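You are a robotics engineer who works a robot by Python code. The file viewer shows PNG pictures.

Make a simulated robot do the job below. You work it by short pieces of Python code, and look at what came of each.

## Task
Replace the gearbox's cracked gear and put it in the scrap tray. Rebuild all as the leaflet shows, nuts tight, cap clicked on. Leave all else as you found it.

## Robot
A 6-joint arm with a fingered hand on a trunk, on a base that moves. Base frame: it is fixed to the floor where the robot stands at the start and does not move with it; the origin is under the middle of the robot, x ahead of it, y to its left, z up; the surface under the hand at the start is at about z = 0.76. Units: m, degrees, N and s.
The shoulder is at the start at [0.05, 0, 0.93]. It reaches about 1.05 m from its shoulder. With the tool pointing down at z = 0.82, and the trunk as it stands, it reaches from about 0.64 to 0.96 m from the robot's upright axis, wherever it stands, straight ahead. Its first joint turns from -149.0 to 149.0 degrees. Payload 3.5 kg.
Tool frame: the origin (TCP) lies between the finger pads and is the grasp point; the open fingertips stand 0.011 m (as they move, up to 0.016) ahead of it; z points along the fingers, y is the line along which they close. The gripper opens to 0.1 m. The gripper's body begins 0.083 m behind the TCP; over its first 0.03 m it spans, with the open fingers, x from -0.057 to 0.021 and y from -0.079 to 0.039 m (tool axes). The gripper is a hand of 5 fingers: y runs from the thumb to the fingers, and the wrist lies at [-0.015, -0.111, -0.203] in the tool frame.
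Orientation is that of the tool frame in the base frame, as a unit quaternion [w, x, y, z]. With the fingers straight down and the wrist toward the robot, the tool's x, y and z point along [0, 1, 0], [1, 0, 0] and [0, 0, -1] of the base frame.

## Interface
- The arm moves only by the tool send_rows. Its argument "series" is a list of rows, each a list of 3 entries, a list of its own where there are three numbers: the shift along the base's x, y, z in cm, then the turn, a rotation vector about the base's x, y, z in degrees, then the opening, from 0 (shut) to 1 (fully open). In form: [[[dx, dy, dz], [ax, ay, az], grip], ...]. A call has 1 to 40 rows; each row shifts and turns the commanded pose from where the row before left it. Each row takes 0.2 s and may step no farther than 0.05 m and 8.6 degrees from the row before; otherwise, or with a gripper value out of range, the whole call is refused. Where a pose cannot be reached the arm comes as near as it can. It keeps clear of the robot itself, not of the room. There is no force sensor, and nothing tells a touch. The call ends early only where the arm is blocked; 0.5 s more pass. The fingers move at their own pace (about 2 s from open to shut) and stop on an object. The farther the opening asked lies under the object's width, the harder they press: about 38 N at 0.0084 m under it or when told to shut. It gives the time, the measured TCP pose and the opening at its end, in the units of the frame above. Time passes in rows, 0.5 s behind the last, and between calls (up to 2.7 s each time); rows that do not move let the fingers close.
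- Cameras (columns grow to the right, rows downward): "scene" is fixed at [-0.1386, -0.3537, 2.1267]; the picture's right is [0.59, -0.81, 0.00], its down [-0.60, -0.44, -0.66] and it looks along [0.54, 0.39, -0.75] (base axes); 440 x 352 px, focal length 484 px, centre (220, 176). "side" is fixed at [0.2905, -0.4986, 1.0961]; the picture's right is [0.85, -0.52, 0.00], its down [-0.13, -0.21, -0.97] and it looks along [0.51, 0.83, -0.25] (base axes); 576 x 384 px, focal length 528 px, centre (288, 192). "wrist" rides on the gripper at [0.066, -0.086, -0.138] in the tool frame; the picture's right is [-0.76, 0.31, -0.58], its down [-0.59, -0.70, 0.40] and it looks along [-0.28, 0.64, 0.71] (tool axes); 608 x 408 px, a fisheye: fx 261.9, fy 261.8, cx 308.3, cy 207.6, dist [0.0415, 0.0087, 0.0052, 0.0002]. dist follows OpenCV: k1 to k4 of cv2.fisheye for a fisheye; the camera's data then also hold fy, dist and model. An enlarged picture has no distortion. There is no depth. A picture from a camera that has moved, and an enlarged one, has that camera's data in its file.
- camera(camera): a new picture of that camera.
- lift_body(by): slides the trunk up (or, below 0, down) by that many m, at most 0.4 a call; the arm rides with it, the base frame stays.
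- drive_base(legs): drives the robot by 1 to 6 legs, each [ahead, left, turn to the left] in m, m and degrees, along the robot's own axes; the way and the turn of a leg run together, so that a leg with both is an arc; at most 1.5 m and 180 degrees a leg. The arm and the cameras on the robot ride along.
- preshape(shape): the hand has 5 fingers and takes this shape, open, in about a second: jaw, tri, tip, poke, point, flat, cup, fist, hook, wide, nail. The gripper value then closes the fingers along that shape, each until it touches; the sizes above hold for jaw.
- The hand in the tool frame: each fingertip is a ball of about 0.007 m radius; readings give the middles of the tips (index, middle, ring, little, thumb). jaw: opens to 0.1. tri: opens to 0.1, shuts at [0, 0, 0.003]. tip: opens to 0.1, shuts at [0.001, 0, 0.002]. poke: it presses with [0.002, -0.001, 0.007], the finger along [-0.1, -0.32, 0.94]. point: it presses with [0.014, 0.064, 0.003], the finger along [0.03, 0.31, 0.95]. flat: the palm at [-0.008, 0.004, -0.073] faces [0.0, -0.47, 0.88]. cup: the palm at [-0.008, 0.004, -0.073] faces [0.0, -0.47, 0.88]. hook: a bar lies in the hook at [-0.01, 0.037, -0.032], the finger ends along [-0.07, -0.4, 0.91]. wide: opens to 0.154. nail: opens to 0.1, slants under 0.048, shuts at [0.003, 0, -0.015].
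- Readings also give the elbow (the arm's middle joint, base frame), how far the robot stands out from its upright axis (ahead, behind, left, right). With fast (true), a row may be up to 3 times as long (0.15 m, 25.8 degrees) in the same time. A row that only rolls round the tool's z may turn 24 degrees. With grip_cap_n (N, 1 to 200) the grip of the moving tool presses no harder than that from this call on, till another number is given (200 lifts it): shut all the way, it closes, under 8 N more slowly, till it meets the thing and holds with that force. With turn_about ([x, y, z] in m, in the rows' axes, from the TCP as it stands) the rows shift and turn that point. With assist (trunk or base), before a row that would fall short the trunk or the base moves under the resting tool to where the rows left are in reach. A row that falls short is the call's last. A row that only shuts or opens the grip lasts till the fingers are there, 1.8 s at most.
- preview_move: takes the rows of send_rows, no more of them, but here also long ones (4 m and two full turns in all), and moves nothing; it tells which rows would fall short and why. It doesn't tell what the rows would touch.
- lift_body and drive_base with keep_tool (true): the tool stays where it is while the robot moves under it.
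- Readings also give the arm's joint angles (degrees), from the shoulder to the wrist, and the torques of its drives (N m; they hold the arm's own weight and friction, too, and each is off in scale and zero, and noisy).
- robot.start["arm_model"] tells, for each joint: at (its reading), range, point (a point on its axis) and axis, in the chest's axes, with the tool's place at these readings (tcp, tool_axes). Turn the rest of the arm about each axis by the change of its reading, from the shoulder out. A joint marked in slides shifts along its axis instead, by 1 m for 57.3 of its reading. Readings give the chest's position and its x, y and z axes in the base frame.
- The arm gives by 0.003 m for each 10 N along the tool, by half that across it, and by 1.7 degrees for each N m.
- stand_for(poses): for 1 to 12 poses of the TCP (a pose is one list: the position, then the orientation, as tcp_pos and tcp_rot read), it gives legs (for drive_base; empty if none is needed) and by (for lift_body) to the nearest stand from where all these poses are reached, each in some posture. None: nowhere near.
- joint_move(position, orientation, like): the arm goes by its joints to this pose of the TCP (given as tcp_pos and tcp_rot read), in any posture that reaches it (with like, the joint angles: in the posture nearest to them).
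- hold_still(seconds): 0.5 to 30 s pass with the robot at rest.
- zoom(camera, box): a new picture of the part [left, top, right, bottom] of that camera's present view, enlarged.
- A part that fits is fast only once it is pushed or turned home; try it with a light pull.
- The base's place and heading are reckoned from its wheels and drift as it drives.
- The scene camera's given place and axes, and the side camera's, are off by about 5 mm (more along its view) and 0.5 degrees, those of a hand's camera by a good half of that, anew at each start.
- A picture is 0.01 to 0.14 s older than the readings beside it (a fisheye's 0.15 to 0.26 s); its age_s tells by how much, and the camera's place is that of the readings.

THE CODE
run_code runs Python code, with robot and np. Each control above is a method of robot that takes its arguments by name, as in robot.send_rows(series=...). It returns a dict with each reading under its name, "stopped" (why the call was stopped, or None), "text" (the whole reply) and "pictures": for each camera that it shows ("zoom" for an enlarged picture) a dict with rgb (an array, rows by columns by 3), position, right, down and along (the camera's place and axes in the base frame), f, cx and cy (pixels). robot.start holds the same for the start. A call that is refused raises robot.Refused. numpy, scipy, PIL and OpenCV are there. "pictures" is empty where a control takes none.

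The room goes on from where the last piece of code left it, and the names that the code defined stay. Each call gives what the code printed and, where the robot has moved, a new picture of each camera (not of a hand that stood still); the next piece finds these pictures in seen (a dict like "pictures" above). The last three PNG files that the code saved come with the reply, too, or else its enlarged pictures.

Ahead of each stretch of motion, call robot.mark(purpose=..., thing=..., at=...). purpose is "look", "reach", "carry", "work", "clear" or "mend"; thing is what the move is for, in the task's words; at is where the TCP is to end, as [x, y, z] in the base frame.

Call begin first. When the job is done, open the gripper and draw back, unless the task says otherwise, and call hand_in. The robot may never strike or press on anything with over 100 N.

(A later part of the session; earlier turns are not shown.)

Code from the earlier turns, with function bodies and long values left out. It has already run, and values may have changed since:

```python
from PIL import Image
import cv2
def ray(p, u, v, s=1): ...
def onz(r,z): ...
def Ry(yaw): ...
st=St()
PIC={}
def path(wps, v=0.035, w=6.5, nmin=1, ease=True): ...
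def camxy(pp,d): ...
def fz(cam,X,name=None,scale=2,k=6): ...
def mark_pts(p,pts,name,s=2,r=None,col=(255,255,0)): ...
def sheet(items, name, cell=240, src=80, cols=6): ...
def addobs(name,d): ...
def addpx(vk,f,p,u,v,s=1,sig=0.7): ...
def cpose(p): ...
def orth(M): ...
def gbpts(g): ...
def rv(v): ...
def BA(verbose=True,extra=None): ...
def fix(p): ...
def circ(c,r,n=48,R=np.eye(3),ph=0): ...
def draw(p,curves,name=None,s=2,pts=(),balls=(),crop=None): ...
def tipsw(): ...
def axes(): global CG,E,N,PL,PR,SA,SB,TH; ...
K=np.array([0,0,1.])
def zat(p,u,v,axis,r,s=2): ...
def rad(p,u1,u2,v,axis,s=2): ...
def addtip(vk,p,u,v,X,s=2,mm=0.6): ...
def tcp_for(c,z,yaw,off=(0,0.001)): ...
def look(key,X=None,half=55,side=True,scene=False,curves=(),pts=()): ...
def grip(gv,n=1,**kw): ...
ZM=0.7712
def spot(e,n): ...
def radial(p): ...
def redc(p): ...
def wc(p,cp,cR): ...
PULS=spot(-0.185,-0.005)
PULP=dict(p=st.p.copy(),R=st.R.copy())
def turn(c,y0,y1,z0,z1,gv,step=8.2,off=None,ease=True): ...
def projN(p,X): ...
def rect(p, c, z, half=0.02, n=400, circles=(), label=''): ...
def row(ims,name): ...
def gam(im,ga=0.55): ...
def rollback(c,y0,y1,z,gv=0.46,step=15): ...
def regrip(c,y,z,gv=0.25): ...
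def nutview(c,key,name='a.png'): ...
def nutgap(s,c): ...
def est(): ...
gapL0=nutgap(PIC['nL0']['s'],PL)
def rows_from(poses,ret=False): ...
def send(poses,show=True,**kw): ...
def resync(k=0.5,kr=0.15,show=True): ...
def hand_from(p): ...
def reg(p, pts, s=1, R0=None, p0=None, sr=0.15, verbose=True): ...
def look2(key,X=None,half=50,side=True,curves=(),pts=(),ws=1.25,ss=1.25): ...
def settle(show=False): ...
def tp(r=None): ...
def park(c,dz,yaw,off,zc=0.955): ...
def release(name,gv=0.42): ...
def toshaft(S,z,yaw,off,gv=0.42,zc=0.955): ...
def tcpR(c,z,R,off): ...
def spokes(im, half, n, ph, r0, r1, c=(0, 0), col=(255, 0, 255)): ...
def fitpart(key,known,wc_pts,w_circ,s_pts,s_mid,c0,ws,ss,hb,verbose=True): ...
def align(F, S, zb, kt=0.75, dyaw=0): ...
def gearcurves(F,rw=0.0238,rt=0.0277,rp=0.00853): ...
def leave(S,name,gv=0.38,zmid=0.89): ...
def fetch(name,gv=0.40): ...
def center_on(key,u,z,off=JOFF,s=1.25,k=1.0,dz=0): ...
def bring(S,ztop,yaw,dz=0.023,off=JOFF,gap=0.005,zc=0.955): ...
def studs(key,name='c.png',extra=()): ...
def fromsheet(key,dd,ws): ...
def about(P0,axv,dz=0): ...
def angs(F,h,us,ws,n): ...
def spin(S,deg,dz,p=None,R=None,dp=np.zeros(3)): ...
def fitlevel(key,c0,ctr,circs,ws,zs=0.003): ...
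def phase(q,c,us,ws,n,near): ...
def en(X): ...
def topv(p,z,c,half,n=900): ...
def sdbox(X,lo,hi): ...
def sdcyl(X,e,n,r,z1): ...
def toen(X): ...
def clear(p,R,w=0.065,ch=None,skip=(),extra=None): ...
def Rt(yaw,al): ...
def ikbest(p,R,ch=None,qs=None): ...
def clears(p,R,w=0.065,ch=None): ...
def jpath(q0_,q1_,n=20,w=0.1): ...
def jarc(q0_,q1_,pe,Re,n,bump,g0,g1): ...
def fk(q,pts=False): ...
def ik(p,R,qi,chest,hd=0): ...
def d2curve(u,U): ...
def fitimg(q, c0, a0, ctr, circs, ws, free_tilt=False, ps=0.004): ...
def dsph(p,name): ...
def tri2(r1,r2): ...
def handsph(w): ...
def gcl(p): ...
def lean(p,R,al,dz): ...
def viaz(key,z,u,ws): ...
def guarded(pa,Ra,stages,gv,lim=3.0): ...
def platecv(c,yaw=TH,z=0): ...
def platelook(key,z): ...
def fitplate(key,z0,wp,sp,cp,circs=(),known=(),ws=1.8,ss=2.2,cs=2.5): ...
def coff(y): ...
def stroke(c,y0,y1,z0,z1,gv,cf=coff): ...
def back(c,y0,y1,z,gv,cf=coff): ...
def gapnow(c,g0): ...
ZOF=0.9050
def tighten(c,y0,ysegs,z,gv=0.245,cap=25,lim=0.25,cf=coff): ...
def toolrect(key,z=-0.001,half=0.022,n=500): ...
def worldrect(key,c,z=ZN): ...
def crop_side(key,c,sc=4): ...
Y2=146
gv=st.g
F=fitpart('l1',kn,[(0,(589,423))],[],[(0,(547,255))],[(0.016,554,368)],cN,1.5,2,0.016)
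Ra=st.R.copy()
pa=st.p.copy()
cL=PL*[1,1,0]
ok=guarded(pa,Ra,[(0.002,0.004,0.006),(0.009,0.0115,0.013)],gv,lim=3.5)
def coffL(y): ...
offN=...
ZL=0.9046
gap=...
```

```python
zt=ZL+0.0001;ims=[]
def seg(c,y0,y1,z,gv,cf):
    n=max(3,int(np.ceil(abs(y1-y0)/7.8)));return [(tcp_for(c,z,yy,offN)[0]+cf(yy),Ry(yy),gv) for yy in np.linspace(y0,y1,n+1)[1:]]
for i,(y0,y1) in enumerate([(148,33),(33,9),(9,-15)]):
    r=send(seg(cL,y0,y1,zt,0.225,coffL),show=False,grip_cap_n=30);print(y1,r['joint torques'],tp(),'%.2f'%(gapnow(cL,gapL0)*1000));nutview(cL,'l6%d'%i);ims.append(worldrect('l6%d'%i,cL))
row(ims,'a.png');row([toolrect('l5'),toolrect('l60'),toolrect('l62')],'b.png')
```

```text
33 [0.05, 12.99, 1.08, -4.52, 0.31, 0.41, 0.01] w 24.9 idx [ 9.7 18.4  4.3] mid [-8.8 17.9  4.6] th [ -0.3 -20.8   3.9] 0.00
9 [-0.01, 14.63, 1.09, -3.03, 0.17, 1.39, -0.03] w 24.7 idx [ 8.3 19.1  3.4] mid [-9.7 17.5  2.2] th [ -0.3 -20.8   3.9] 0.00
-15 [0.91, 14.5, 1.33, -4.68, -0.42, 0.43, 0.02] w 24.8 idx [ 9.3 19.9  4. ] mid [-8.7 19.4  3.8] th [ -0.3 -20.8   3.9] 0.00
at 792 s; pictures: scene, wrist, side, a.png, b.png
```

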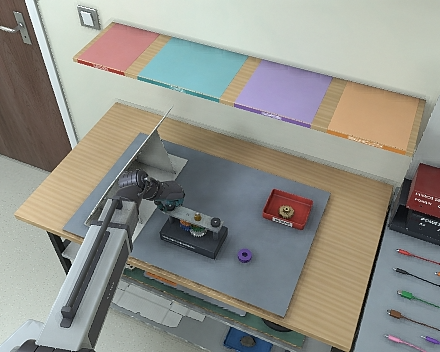

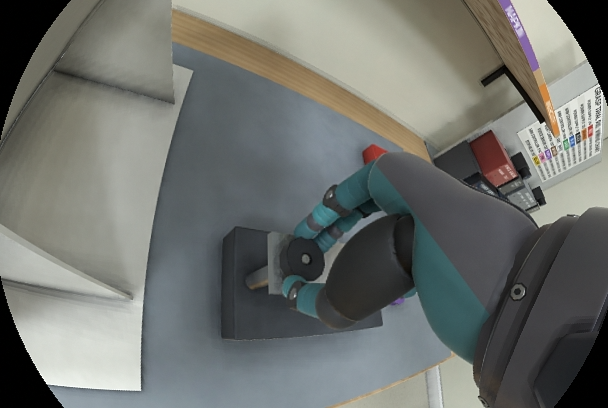

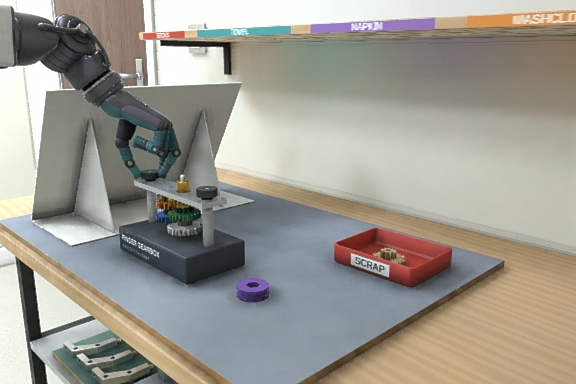

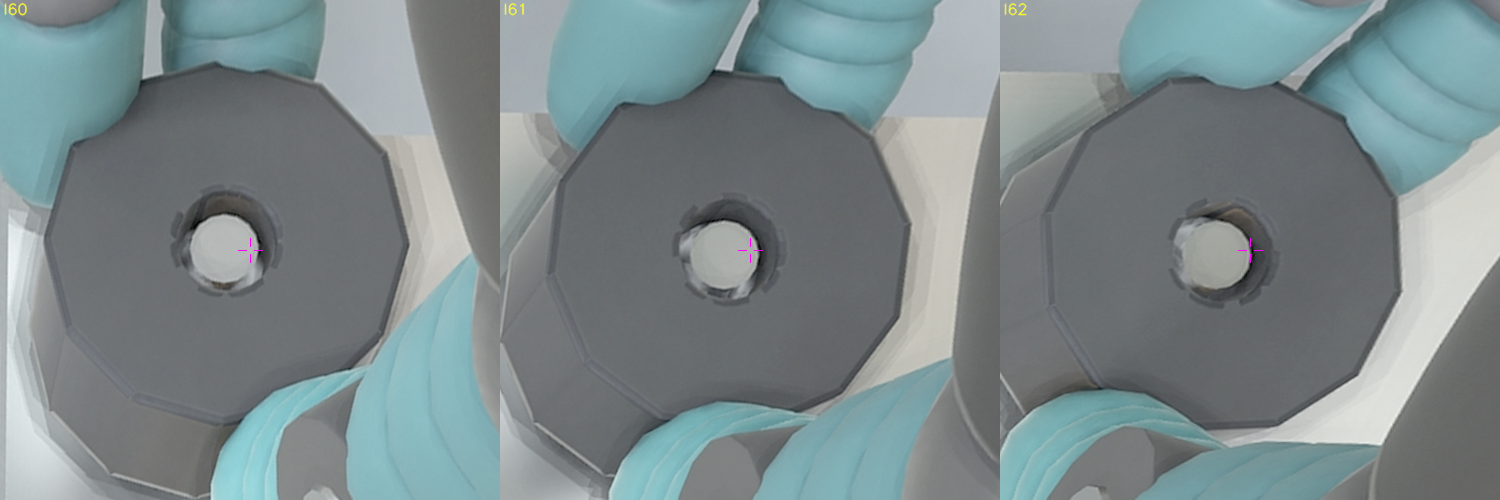

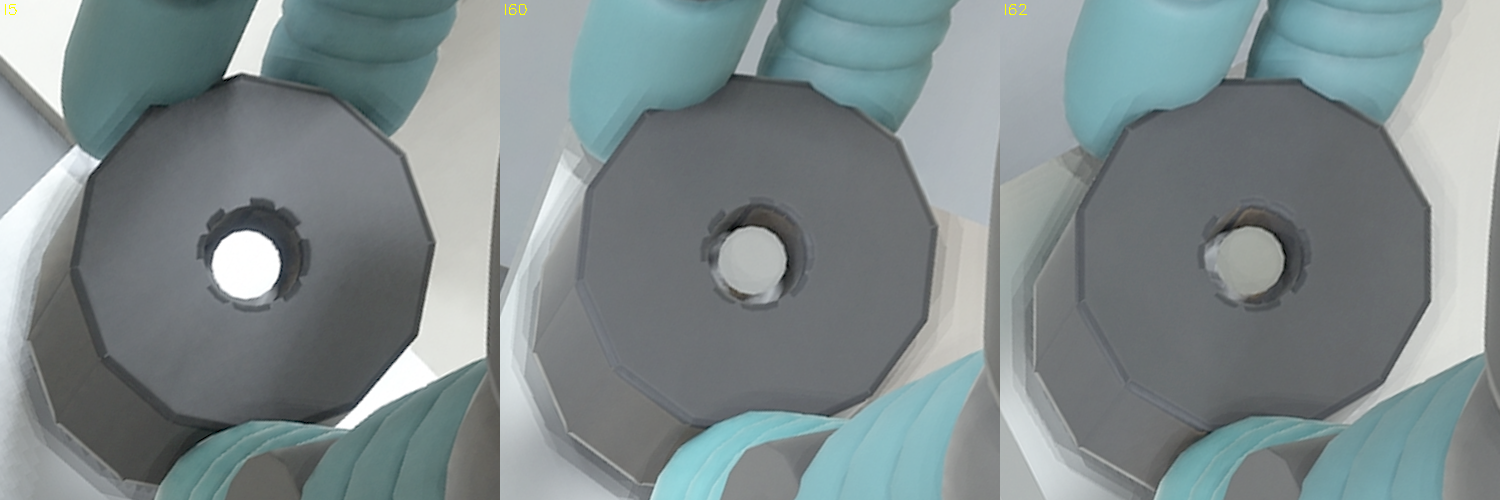

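```python
zt=ZL-0.0001;ims=[]
r=send(back(cL,-15,85,zt,0.225,coffL),show=False,grip_cap_n=30);print(tp())
for i,(y0,y1) in enumerate([(85,49),(49,27),(27,5)]):
    r=send(seg(cL,y0,y1,zt,0.225,coffL),show=False,grip_cap_n=30);print(y1,r['joint torques'],tp(),'%.2f'%(gapnow(cL,gapL0)*1000));nutview(cL,'l7%d'%i);ims.append(worldrect('l7%d'%i,cL))
row(ims,'a.png');row([crop_side('nL0',cL),crop_side('l72',cL)],'b.png')
```

```text
w 25.7 idx [ 9.  17.5  4.3] mid [-8.3 18.   3. ] th [  1.3 -21.1   2.5]
49 [4.14, 14.87, 1.18, -2.29, -0.02, 1.71, 0.0] w 23.2 idx [10.  16.5  3.9] mid [-8.8 19.1  4.4] th [ -1.4 -21.5   1.9] 0.00
27 [4.29, 13.56, 1.2, -3.49, -0.57, 1.08, 0.01] w 22.7 idx [ 9.4 16.   3.2] mid [-8.8 19.1  4.4] th [ -0.8 -21.2   3.9] -0.10
5 [3.06, 13.71, 1.32, -4.93, -0.65, 0.38, 0.02] w 24.6 idx [ 8.8 17.4  4.4] mid [-8.9 18.5  3.1] th [  1.7 -21.    3.4] -0.10
at 801 s; pictures: scene, wrist, side, a.png, b.png
```

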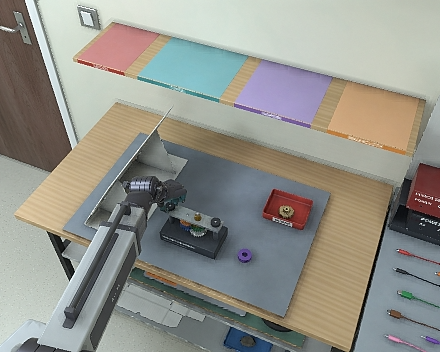

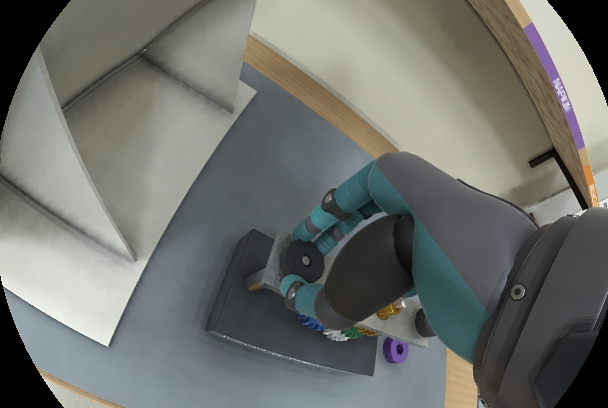

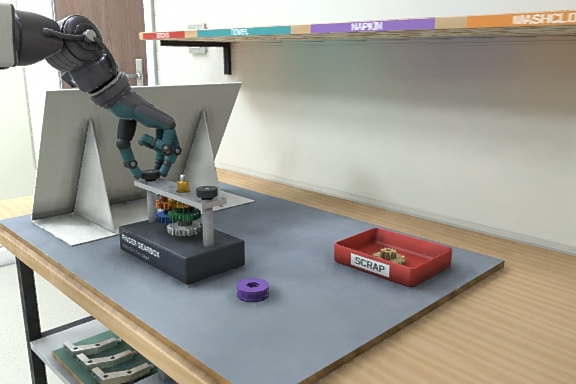

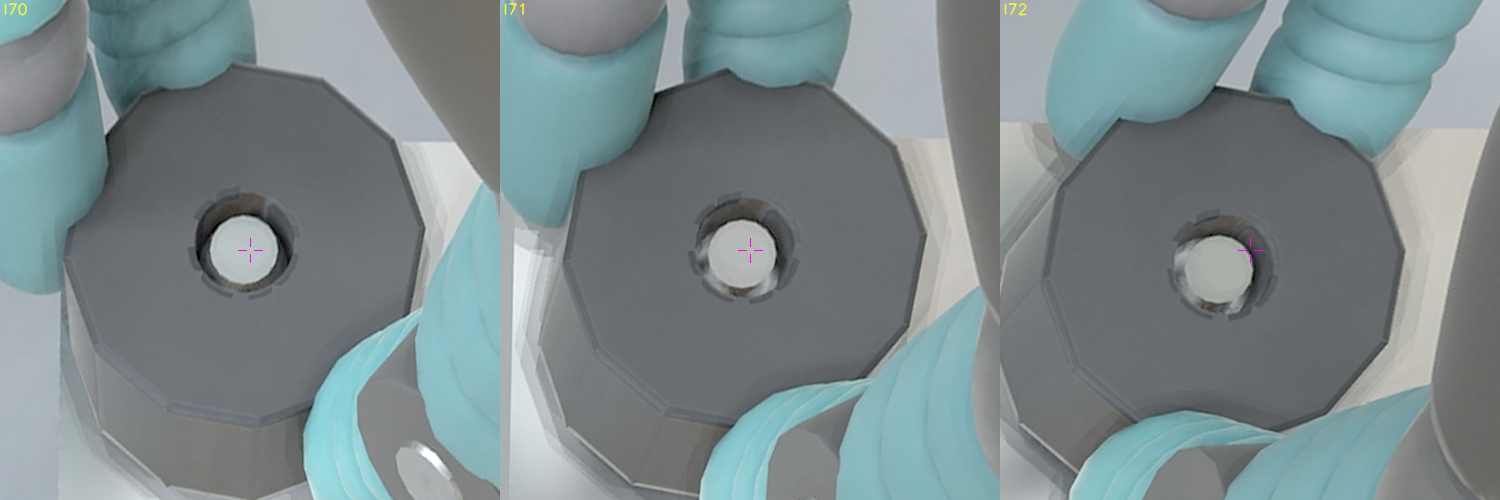

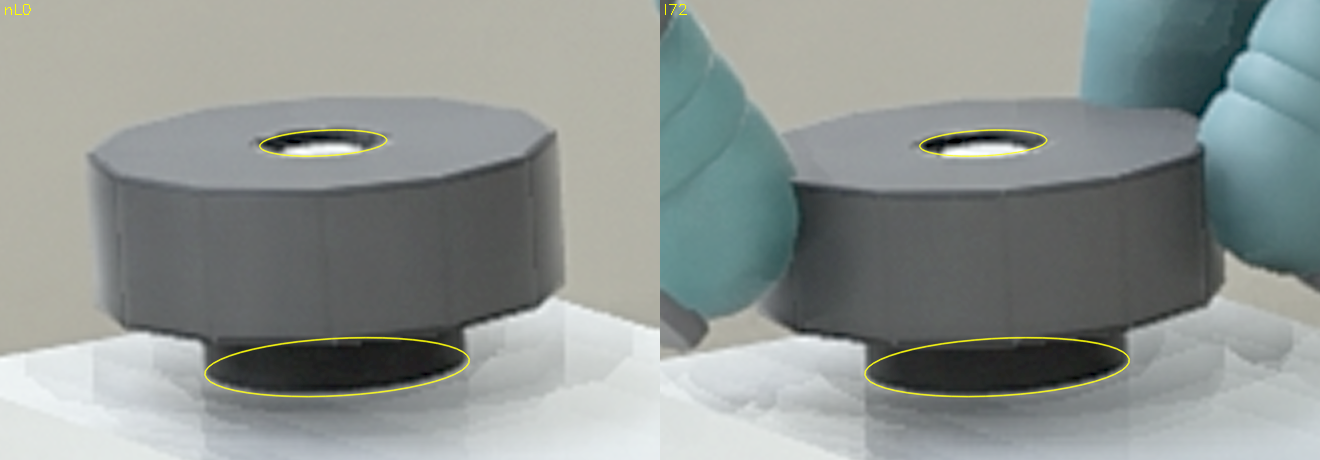

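```python
z1=fz('side',PULS+K*0.78,'a.png'); z2=fz('side',SB*[1,1,0]+K*0.90,'b.png'); z3=fz('scene',PULS+K*0.78,'c.png')
```

```text
at 801 s; pictures: a.png, b.png, c.png
```

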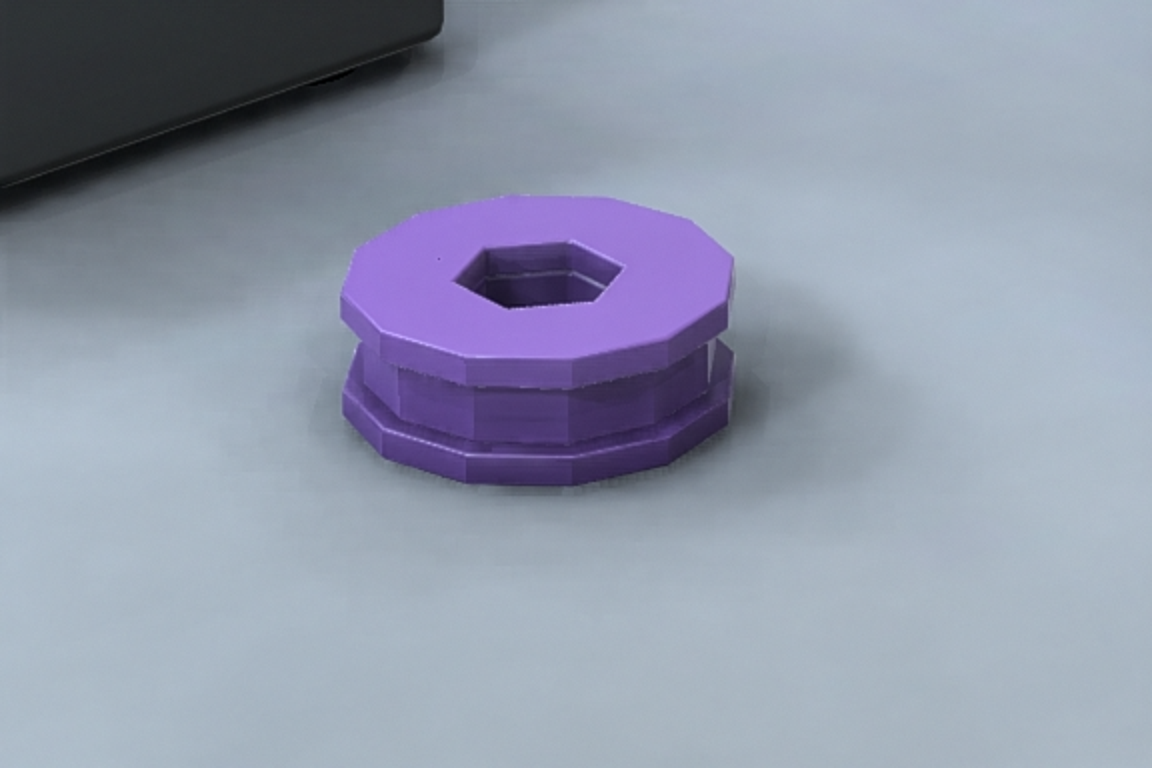

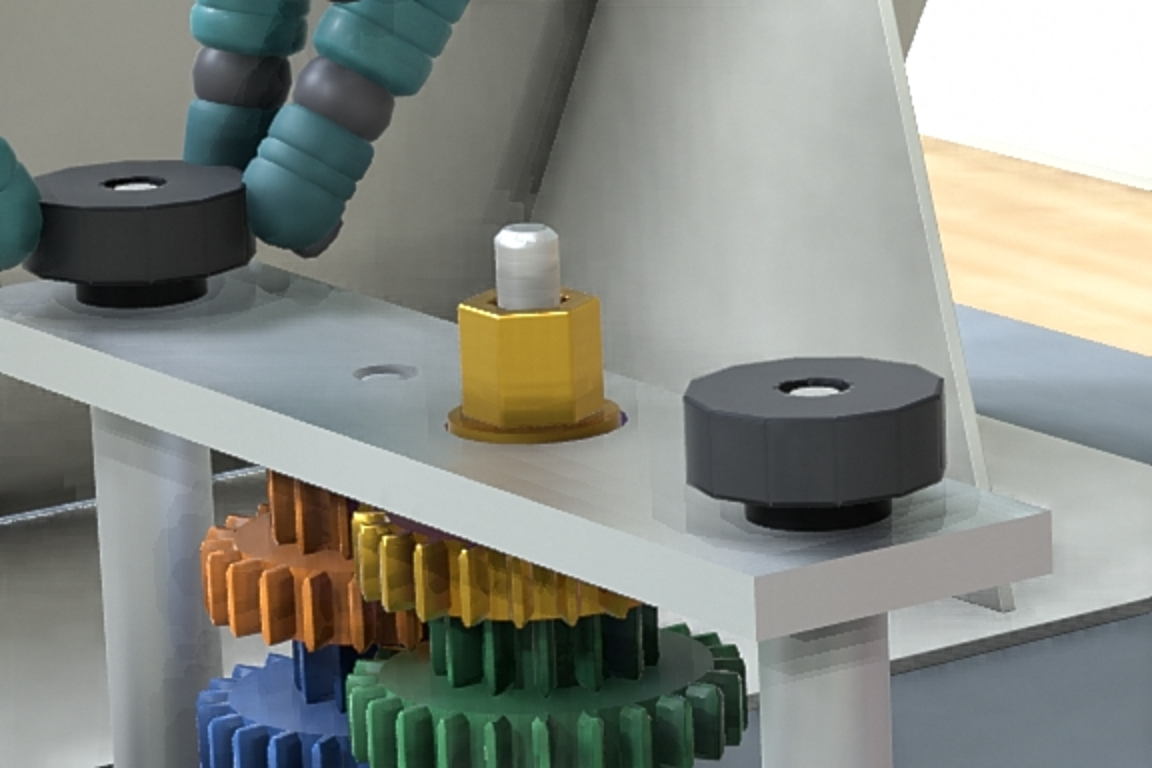

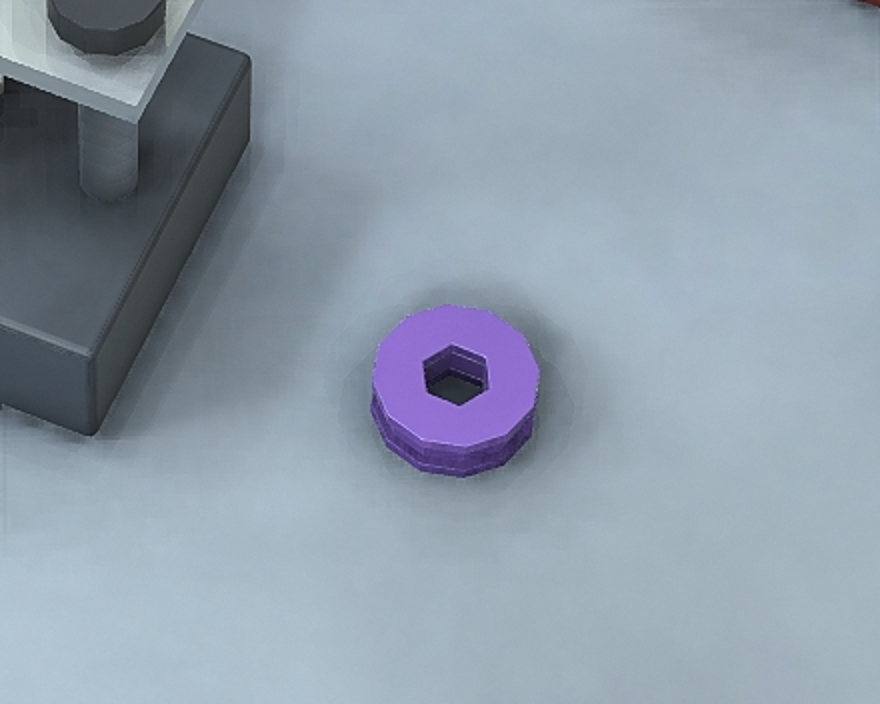

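```python
q1=fix(z1);ZPT=ZM+0.0155
us=[(453,281),(484,248),(570,239),(627,265),(594,302),(509,310)]
Xs=np.array([onz(ray(q1,*u,2),ZPT) for u in us]);cP=Xs.mean(0);print('side centre',cP)
phase(q1,cP,us,2,6,0)
q3=fix(z3);us3=[(453,343),(486,358),(490,389),(459,406),(426,392),(422,360)]
Xs3=np.array([onz(ray(q3,*u,2),ZPT) for u in us3]);cP3=Xs3.mean(0);print('scene centre',cP3)
phase(q3,cP3,us3,2,6,0)
print(tri2(ray(q1,*np.mean(us,0),2),ray(q3,*np.mean(us3,0),2)))
z4=fz('scene',SB*[1,1,0]+K*0.90,'c.png',scale=3)
SBt=np.array([SB[0],SB[1],0.9056])
row([rect(z2,SBt,0.9056,0.016,500),rect(z4,SBt,0.9056,0.016,500)],'a.png')
```

```text
side centre [0.6047 0.0955 0.7867]
[[147.3, 10.0], [90.0, 9.9], [28.9, 10.1], [-30.0, 10.3], [-92.7, 10.1], [-150.5, 10.2]] tooth nearest 0: 28.8
scene centre [0.6042 0.0949 0.7867]
[[26.4, 10.2], [-33.8, 9.9], [-93.0, 10.2], [-153.5, 10.0], [147.4, 10.0], [86.7, 10.2]] tooth nearest 0: 26.7
[0.6041 0.0948 0.787 ]
at 801 s; pictures: c.png, a.png
```

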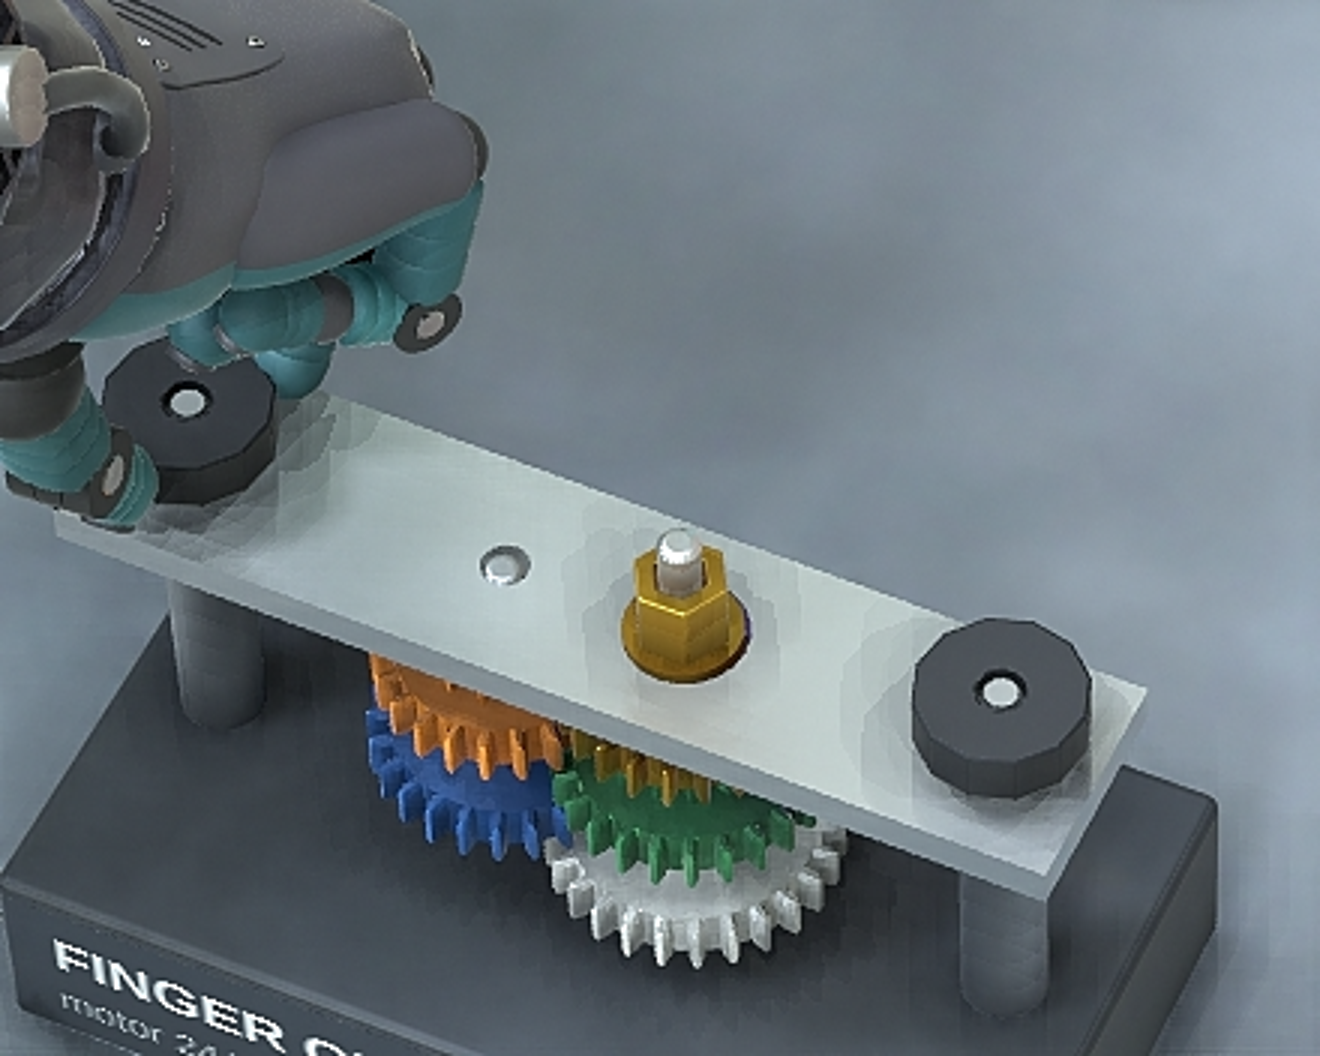

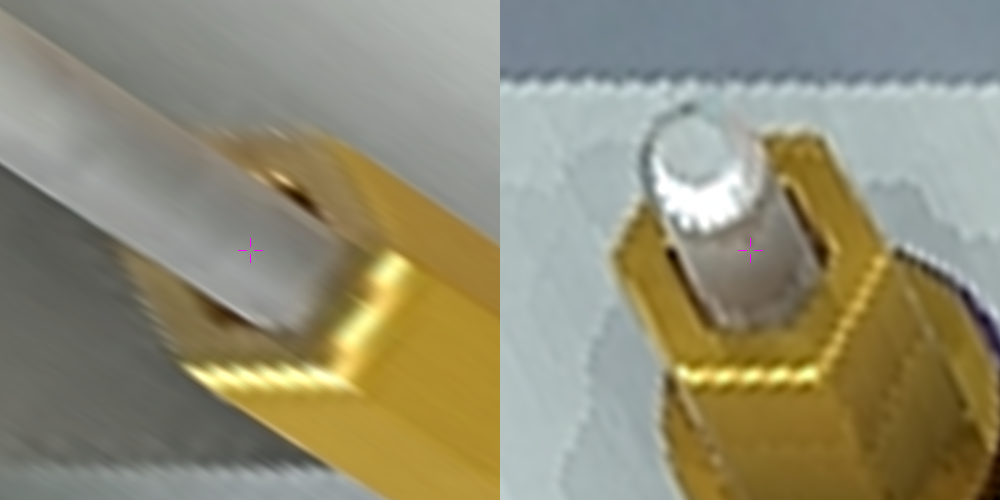

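```python
cP=np.array([0.6043,0.0950,0])
pP,RP=tcp_for(cP,0.7896,12.75,off=(0,0.001))
pP=pP-np.array([0.0007,-0.001,0])
print(pP,PULP['p'])
a=st.p.copy()
wp=[(a+K*0.003,st.R,0.44),(a+K*0.04-E*0.01,RP,0.5),(spot(-0.10,0)+K*0.95,RP,0.58),(pP*[1,1,0]+E*0.01+K*0.90,RP,0.6),(pP+K*0.028,RP,0.6)]
first=[(a,st.R,0.44)]
g0=st.g;st.g=0.44
ps=path(wp[1:],v=0.035);st.g=g0
for p_,R_,g_ in ps: print(p_,round(g_,2),clear(p_,R_,g_*0.1,skip=('pul',)))
print(robot.preview_move(series=rows_from(first+ps))['text'])
```

```text
[0.6026 0.0958 0.7896] [0.6053 0.0947 0.7896]
[0.5485 0.3548 0.9181] 0.46 (np.float64(0.01493671059734312), 'PL', np.int64(0))
[0.5498 0.3488 0.9423] 0.49 (np.float64(0.032899508276008585), 'PL', np.int64(0))
[0.5533 0.3337 0.9462] 0.51 (np.float64(0.03994333285379366), 'PL', np.int64(0))
[0.5596 0.3067 0.9478] 0.53 (np.float64(0.04741146806377139), 'gears', np.int64(0))
[0.5677 0.272  0.9489] 0.54 (np.float64(0.03547599945176635), 'B', np.int64(0))
[0.5761 0.2344 0.9496] 0.56 (np.float64(0.040106024985668814), 'B', np.int64(0))
[0.5838 0.1987 0.9499] 0.57 (np.float64(0.036586664829168024), 'PR', np.int64(0))
[0.5897 0.1684 0.9489] 0.58 (np.float64(0.041969728586700776), 'PR', np.int64(0))
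[0.5952 0.1366 0.9346] 0.59 (np.float64(0.05136630052412068), 'PR', np.int64(5))
[0.5993 0.1114 0.9114] 0.6 (np.float64(0.06284427391094816), 'gears', np.int64(5))
[0.6011 0.1024 0.8871] 0.6 (np.float64(0.06906471702923041), 'gears', np.int64(5))
[0.6022 0.0978 0.8569] 0.6 (np.float64(0.06839736861499), 'gears', np.int64(7))
[0.6026 0.096  0.8307] 0.6 (np.float64(0.05748362261305473), 'table', np.int64(0))
[0.6026 0.0958 0.8176] 0.6 (np.float64(0.044399999999999995), 'table', np.int64(0))
every row is in reach
fingertips at the last pose, as now bent (base frame): [[0.618, 0.107, 0.815], [0.623, 0.09, 0.816], [0.59, 0.068, 0.874], [0.594, 0.06, 0.881], [0.581, 0.09, 0.816]]
at 801 s; pictures: scene, wrist, side
```

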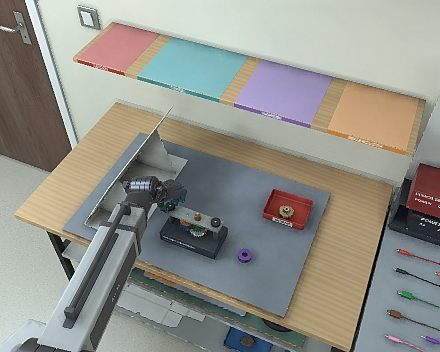

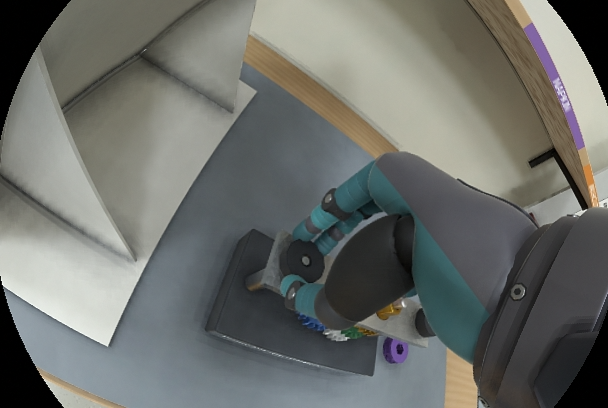

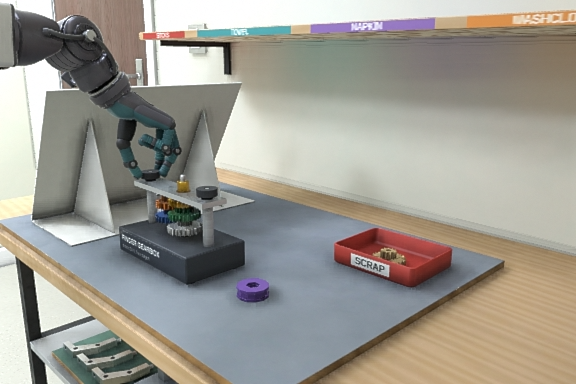

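```python
robot.mark(purpose='clear',thing='left thumb nut',at=[float(x) for x in a+K*0.04])
send(first,show=False)
robot.mark(purpose='reach',thing='pulley',at=[float(x) for x in pP])
send(path(wp[1:],v=0.035),show=False,grip_cap_n=15);settle(True);print(tp())
cP3d=cP+K*ZPT
look2('u0',cP3d,half=45,curves=[circ(cP3d,0.0228,12,ph=np.radians(TH+28)),circ(cP3d,0.0101,6,ph=np.radians(TH+28))],pts=[cP3d],ws=1.5,ss=1.5)
```

```text
t 806.4 stopped None tcp [0.602  0.0927 0.818 ] yaw 12.6 z [-0.0013 -0.0016 -1.    ] w 0.0607 | err mm [-0.6 -3.1  0.4] rot [-0.09  0.07 -0.16] 
   tq [0.85, 14.09, 1.25, -7.16, 0.29, 0.81, 0.01] q [6.7, 76.8, 0.0, 4.8, 17.2, -42.7, -28.5]
w 60.7 idx [ 9.4 36.9  3.8] mid [-9.  37.4  3.2] th [  0.9 -38.1   3.5]
at 806 s; pictures: scene, wrist, side, a.png, b.png
```

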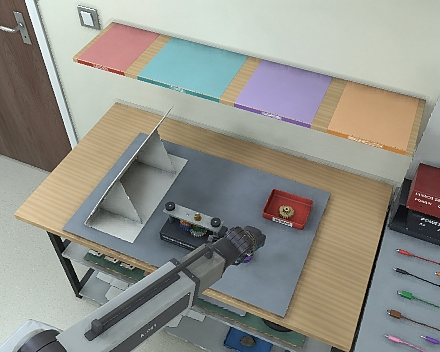

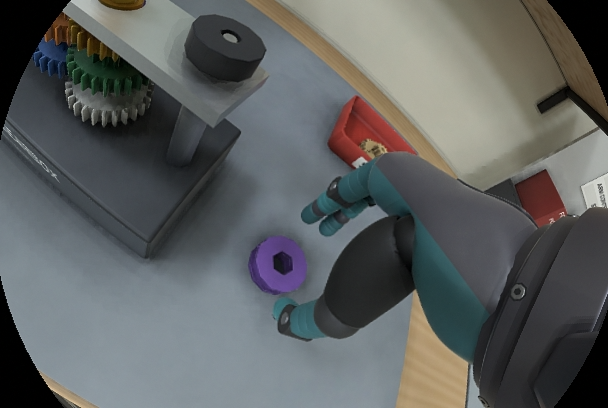

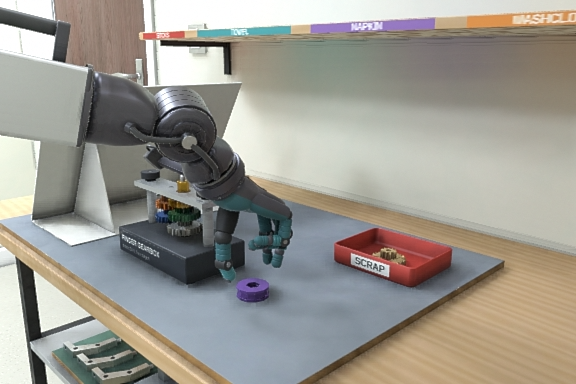

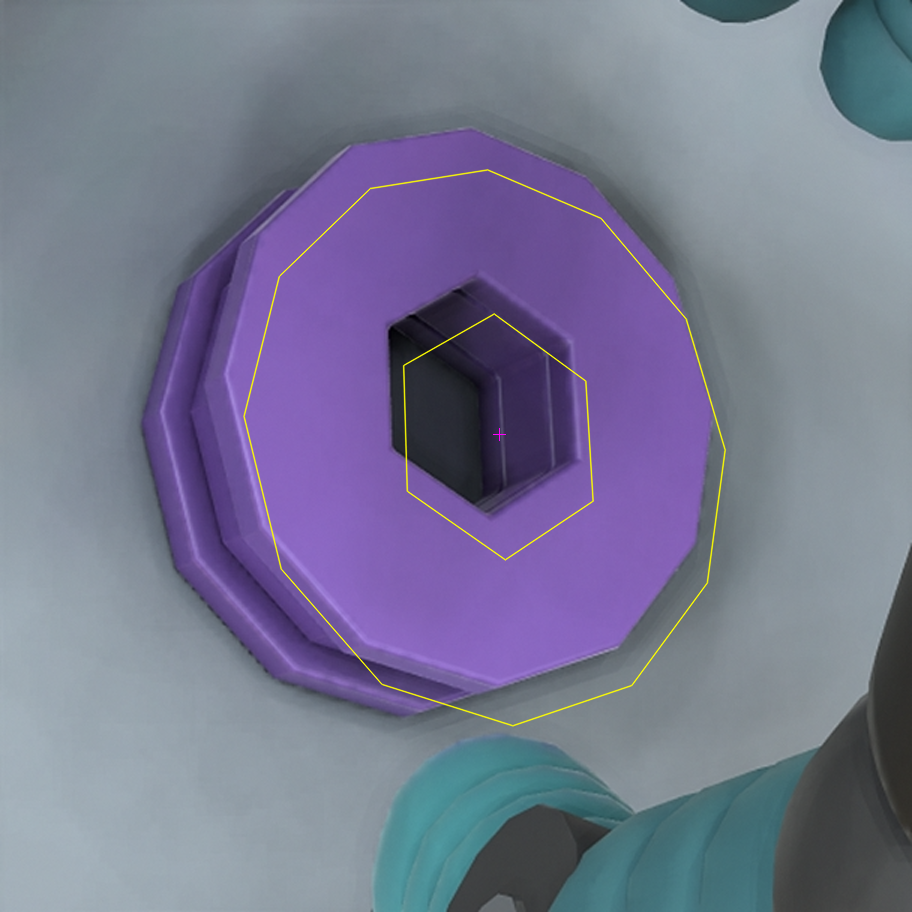

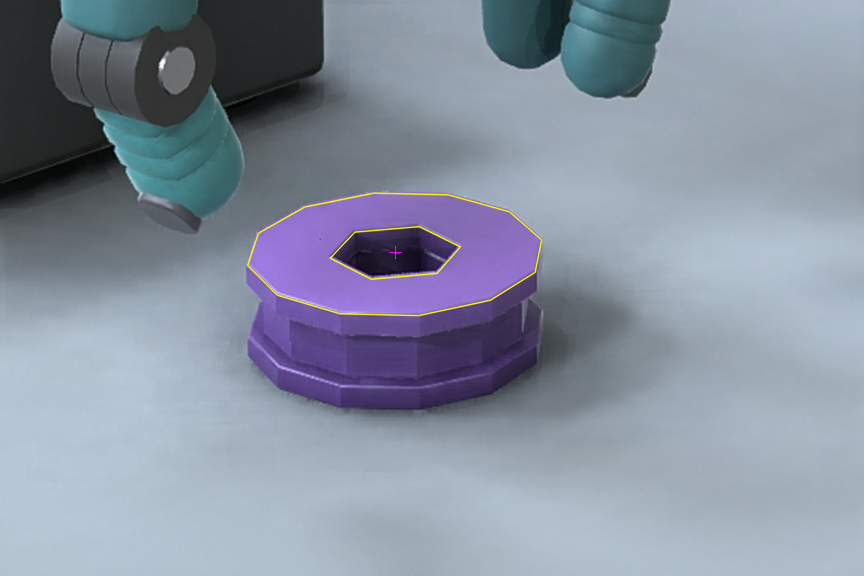

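```python
q,X,pc=center_on('u0',(484,394),ZPT,off=(0,0.001),s=1.5)
phase(q,X,[(479,272),(573,340),(581,461),(491,519),(392,450),(388,324)],1.5,6,30)
pc[2]=0.7896
send(path([(pc+K*0.012,st.R,0.58),(pc,st.R,0.56)],v=0.012),show=False)
send([(pc,st.R,0.47),(pc,st.R,0.395)],show=False,grip_cap_n=15);settle(True);print(tp())
look2('u1',cP3d,half=45,curves=[circ(cP3d,0.0228,12,ph=np.radians(TH+28)),circ(cP3d,0.0101,6,ph=np.radians(TH+28))],pts=[cP3d],ws=1.5,ss=1.5)
```

```text
in tool mm [ 1.5  3.7 30.9] move [2.3 2.  0. ]
[[27.9, 10.4], [-31.7, 10.5], [-90.8, 10.4], [-151.1, 10.2], [148.4, 10.1], [87.6, 10.2]] tooth nearest 30: 28.4
t 810.0 stopped None tcp [0.6061 0.0946 0.7927] yaw 12.6 z [-0.0013 -0.0016 -1.    ] w 0.0368 | err mm [ 1.2 -3.2  3.1] rot [-0.09  0.07 -0.16] 
   tq [-0.16, 10.76, 1.08, -6.78, 0.22, 0.02, 0.04] q [6.3, 74.5, 0.0, 5.4, 17.5, -40.5, -28.9]
w 36.8 idx [ 9.  25.2  4.1] mid [-9.1 25.5  4.3] th [ -1.5 -26.7   2. ]
at 810 s; pictures: scene, wrist, side, a.png, b.png
```

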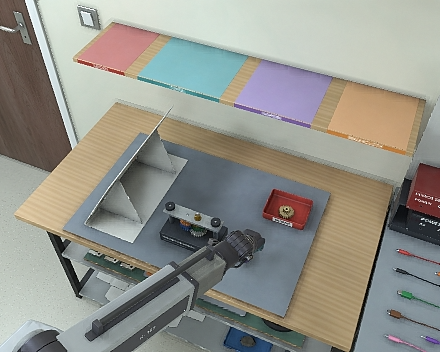

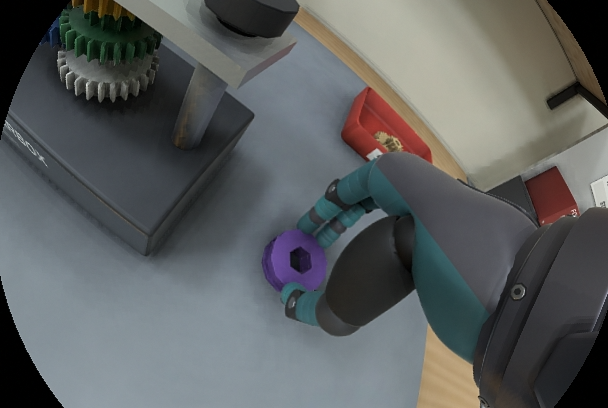

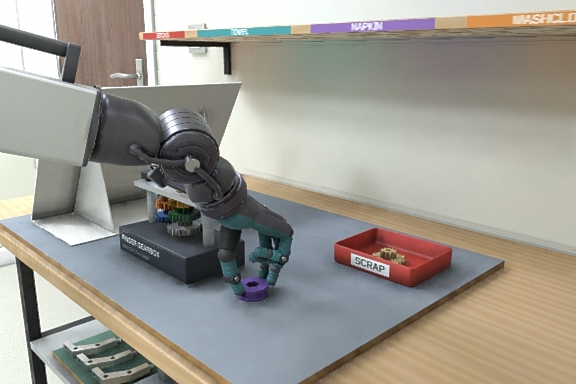

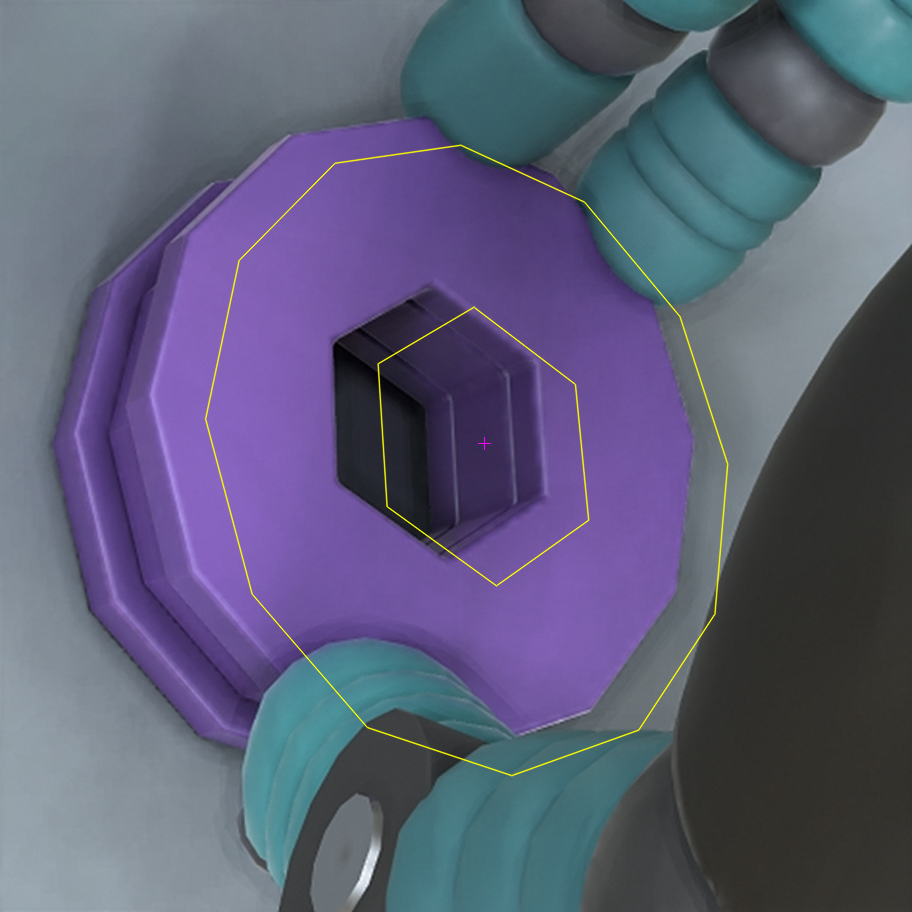

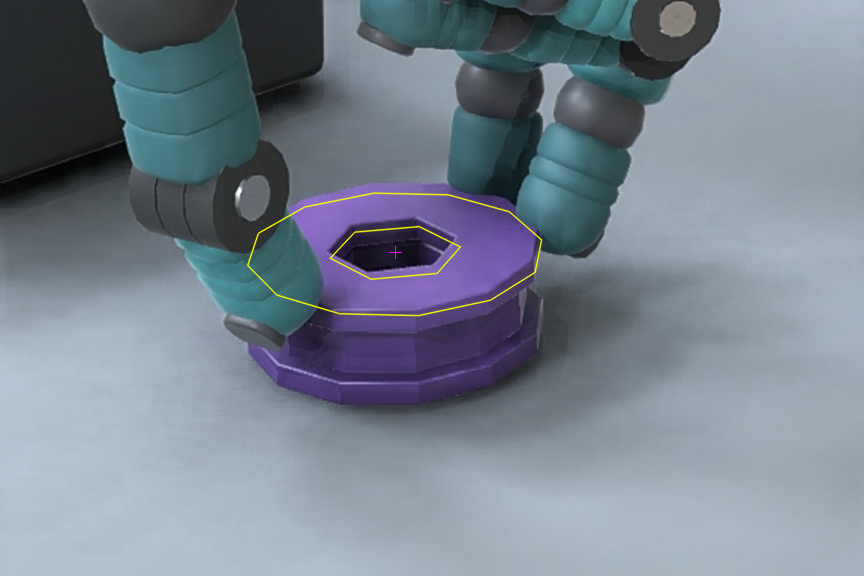

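```python
for k in ['pul0','pul_g','pul_up','pul_dn','u0','u1']:
    d=PIC[k];print(k,d['cp'],d['tcp'],(d['tips'][[0,1,4]]*1000).round(1).tolist())
ims=[]
for k in ['pul_dn','u1']:
    d=PIC[k];bs=[d['tcp']+d['R']@t for t in d['tips'][[0,1,4]]]
    ims.append(draw(d['s'],[circ(cP3d,0.0228,12,ph=np.radians(TH+28))],s=1.5,balls=bs))
Image.fromarray(np.vstack(ims)).save('a.png')
ims=[]
for k in ['pul_dn','u1']:
    d=PIC[k];ims.append(cv2.resize(d['w']['rgb'],(608,608)))
row(ims,'b.png')
```

```text
pul0 [0.5693 0.2578 0.9075] [0.5689 0.2585 0.9087] [[9.0, 34.7, 3.5], [-9.6, 35.7, 4.7], [-0.4, -35.9, 3.3]]
pul_g [0.5693 0.2578 0.9075] [0.5693 0.2588 0.9079] [[8.7, 27.5, 3.9], [-9.2, 25.9, 4.2], [-0.3, -29.1, 2.4]]
pul_up [0.5693 0.2578 0.9475] [0.5686 0.2591 0.9484] [[10.0, 23.3, 3.6], [-7.2, 23.7, 3.5], [0.2, -30.5, 3.2]]
pul_dn [0.6053 0.0947 0.7901] [0.6074 0.0943 0.7901] [[10.0, 23.3, 3.6], [-7.2, 23.7, 3.5], [0.2, -30.5, 3.2]]
u0 [0.6026 0.0958 0.8176] [0.602  0.0927 0.818 ] [[9.4, 36.9, 3.8], [-9.0, 37.4, 3.2], [0.9, -38.1, 3.5]]
u1 [0.6049 0.0978 0.7896] [0.6061 0.0946 0.7927] [[9.0, 25.2, 4.1], [-9.1, 25.5, 4.3], [-1.5, -26.7, 2.0]]
at 810 s; pictures: a.png, b.png
```

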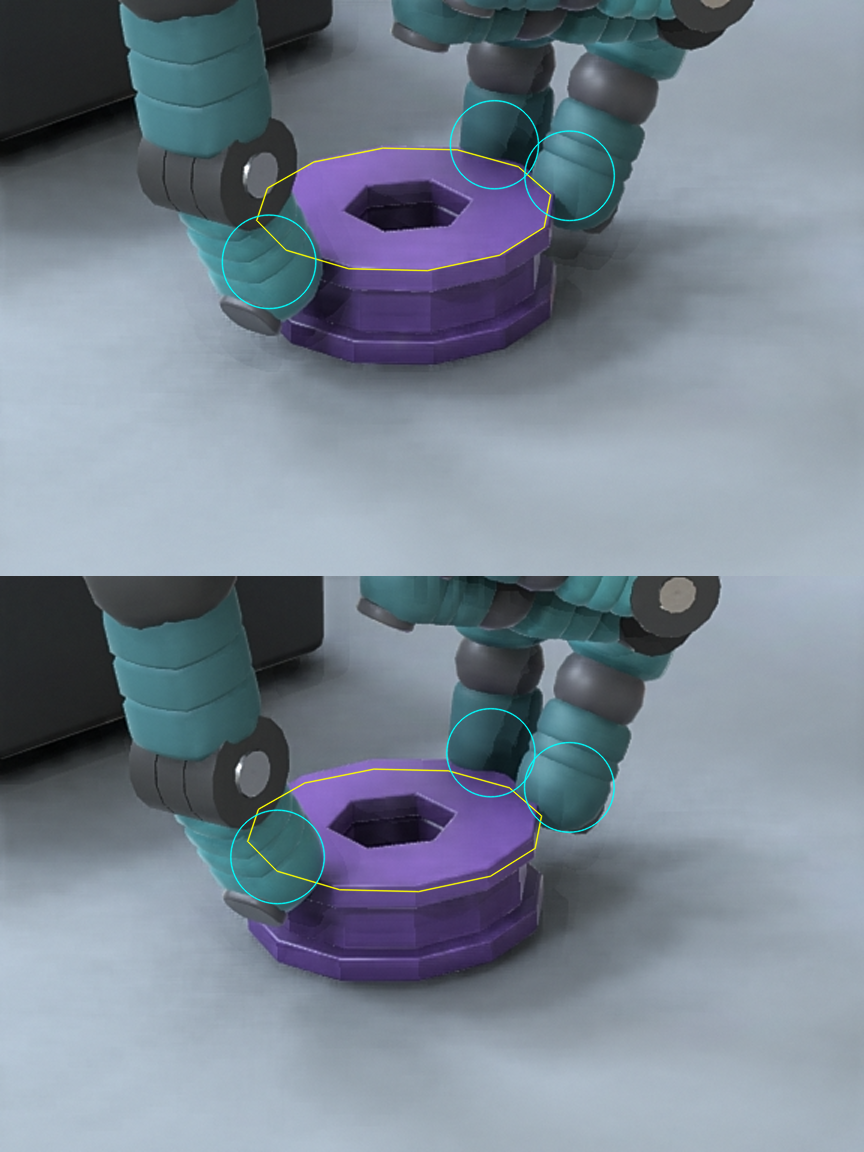

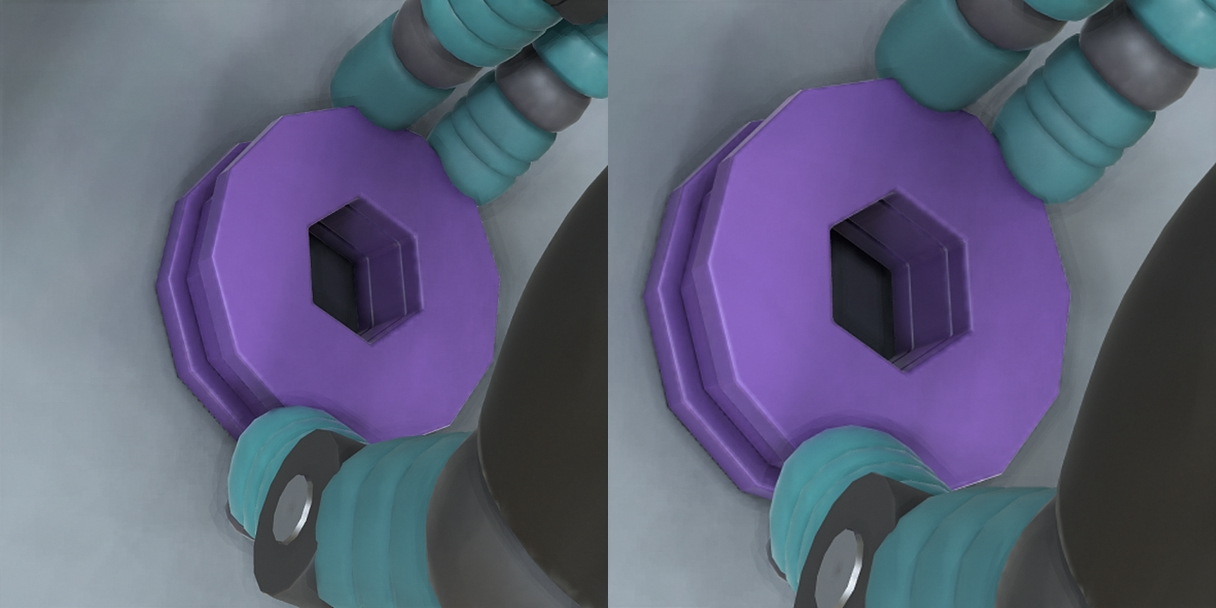

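```python
q,X,pc=center_on('u1',(440,418),ZPT+0.0025*0,off=(0,0.0),s=1.5)
# the hand stands ~1.5 mm high, so the pulley is that much lower in the tool frame
q,X,pc=center_on('u1',(440,418),ZPT-0.0015,off=(0,-0.0005),s=1.5)
pc[2]=0.7866
robot.mark(purpose='mend',thing='pulley',at=[float(x) for x in pc])
send([(st.p,st.R,0.52),(pc,st.R,0.52)],show=False);settle(True)
send([(pc,st.R,0.395)],show=False,grip_cap_n=15);settle(True);print(tp())
look2('u2',cP3d,half=45,curves=[circ(cP3d,0.0228,12,ph=np.radians(TH+28)),circ(cP3d,0.0101,6,ph=np.radians(TH+28))],pts=[cP3d],ws=1.5,ss=1.5)
```

```text
in tool mm [ 1.4 -1.7  2.9] move [-1.9  1.   0. ]
in tool mm [ 0.7 -0.8  4.4] move [-0.4  0.6  0. ]
t 812.1 stopped None tcp [0.6043 0.0956 0.7881] yaw 12.6 z [-0.0013 -0.0016 -1.    ] w 0.055 | err mm [-0.2 -2.8  1.5] rot [-0.09  0.07 -0.16] 
   tq [1.07, 13.69, 1.24, -8.3, 0.31, 0.82, 0.02] q [6.3, 74.0, 0.0, 5.4, 17.8, -39.9, -29.2]
t 814.1 stopped None tcp [0.6044 0.0957 0.7881] yaw 12.6 z [-0.0013 -0.0016 -1.    ] w 0.04 | err mm [-0.1 -2.7  1.5] rot [-0.09  0.07 -0.16] 
   tq [1.06, 13.3, 1.19, -8.23, 0.22, 0.78, 0.02] q [6.3, 74.0, 0.0, 5.4, 17.8, -39.9, -29.2]
w 40.0 idx [ 9.5 24.3  4.7] mid [-8.6 24.2  4.4] th [ -1.2 -31.7   2.5]
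at 814 s; pictures: scene, wrist, side, a.png, b.png
```

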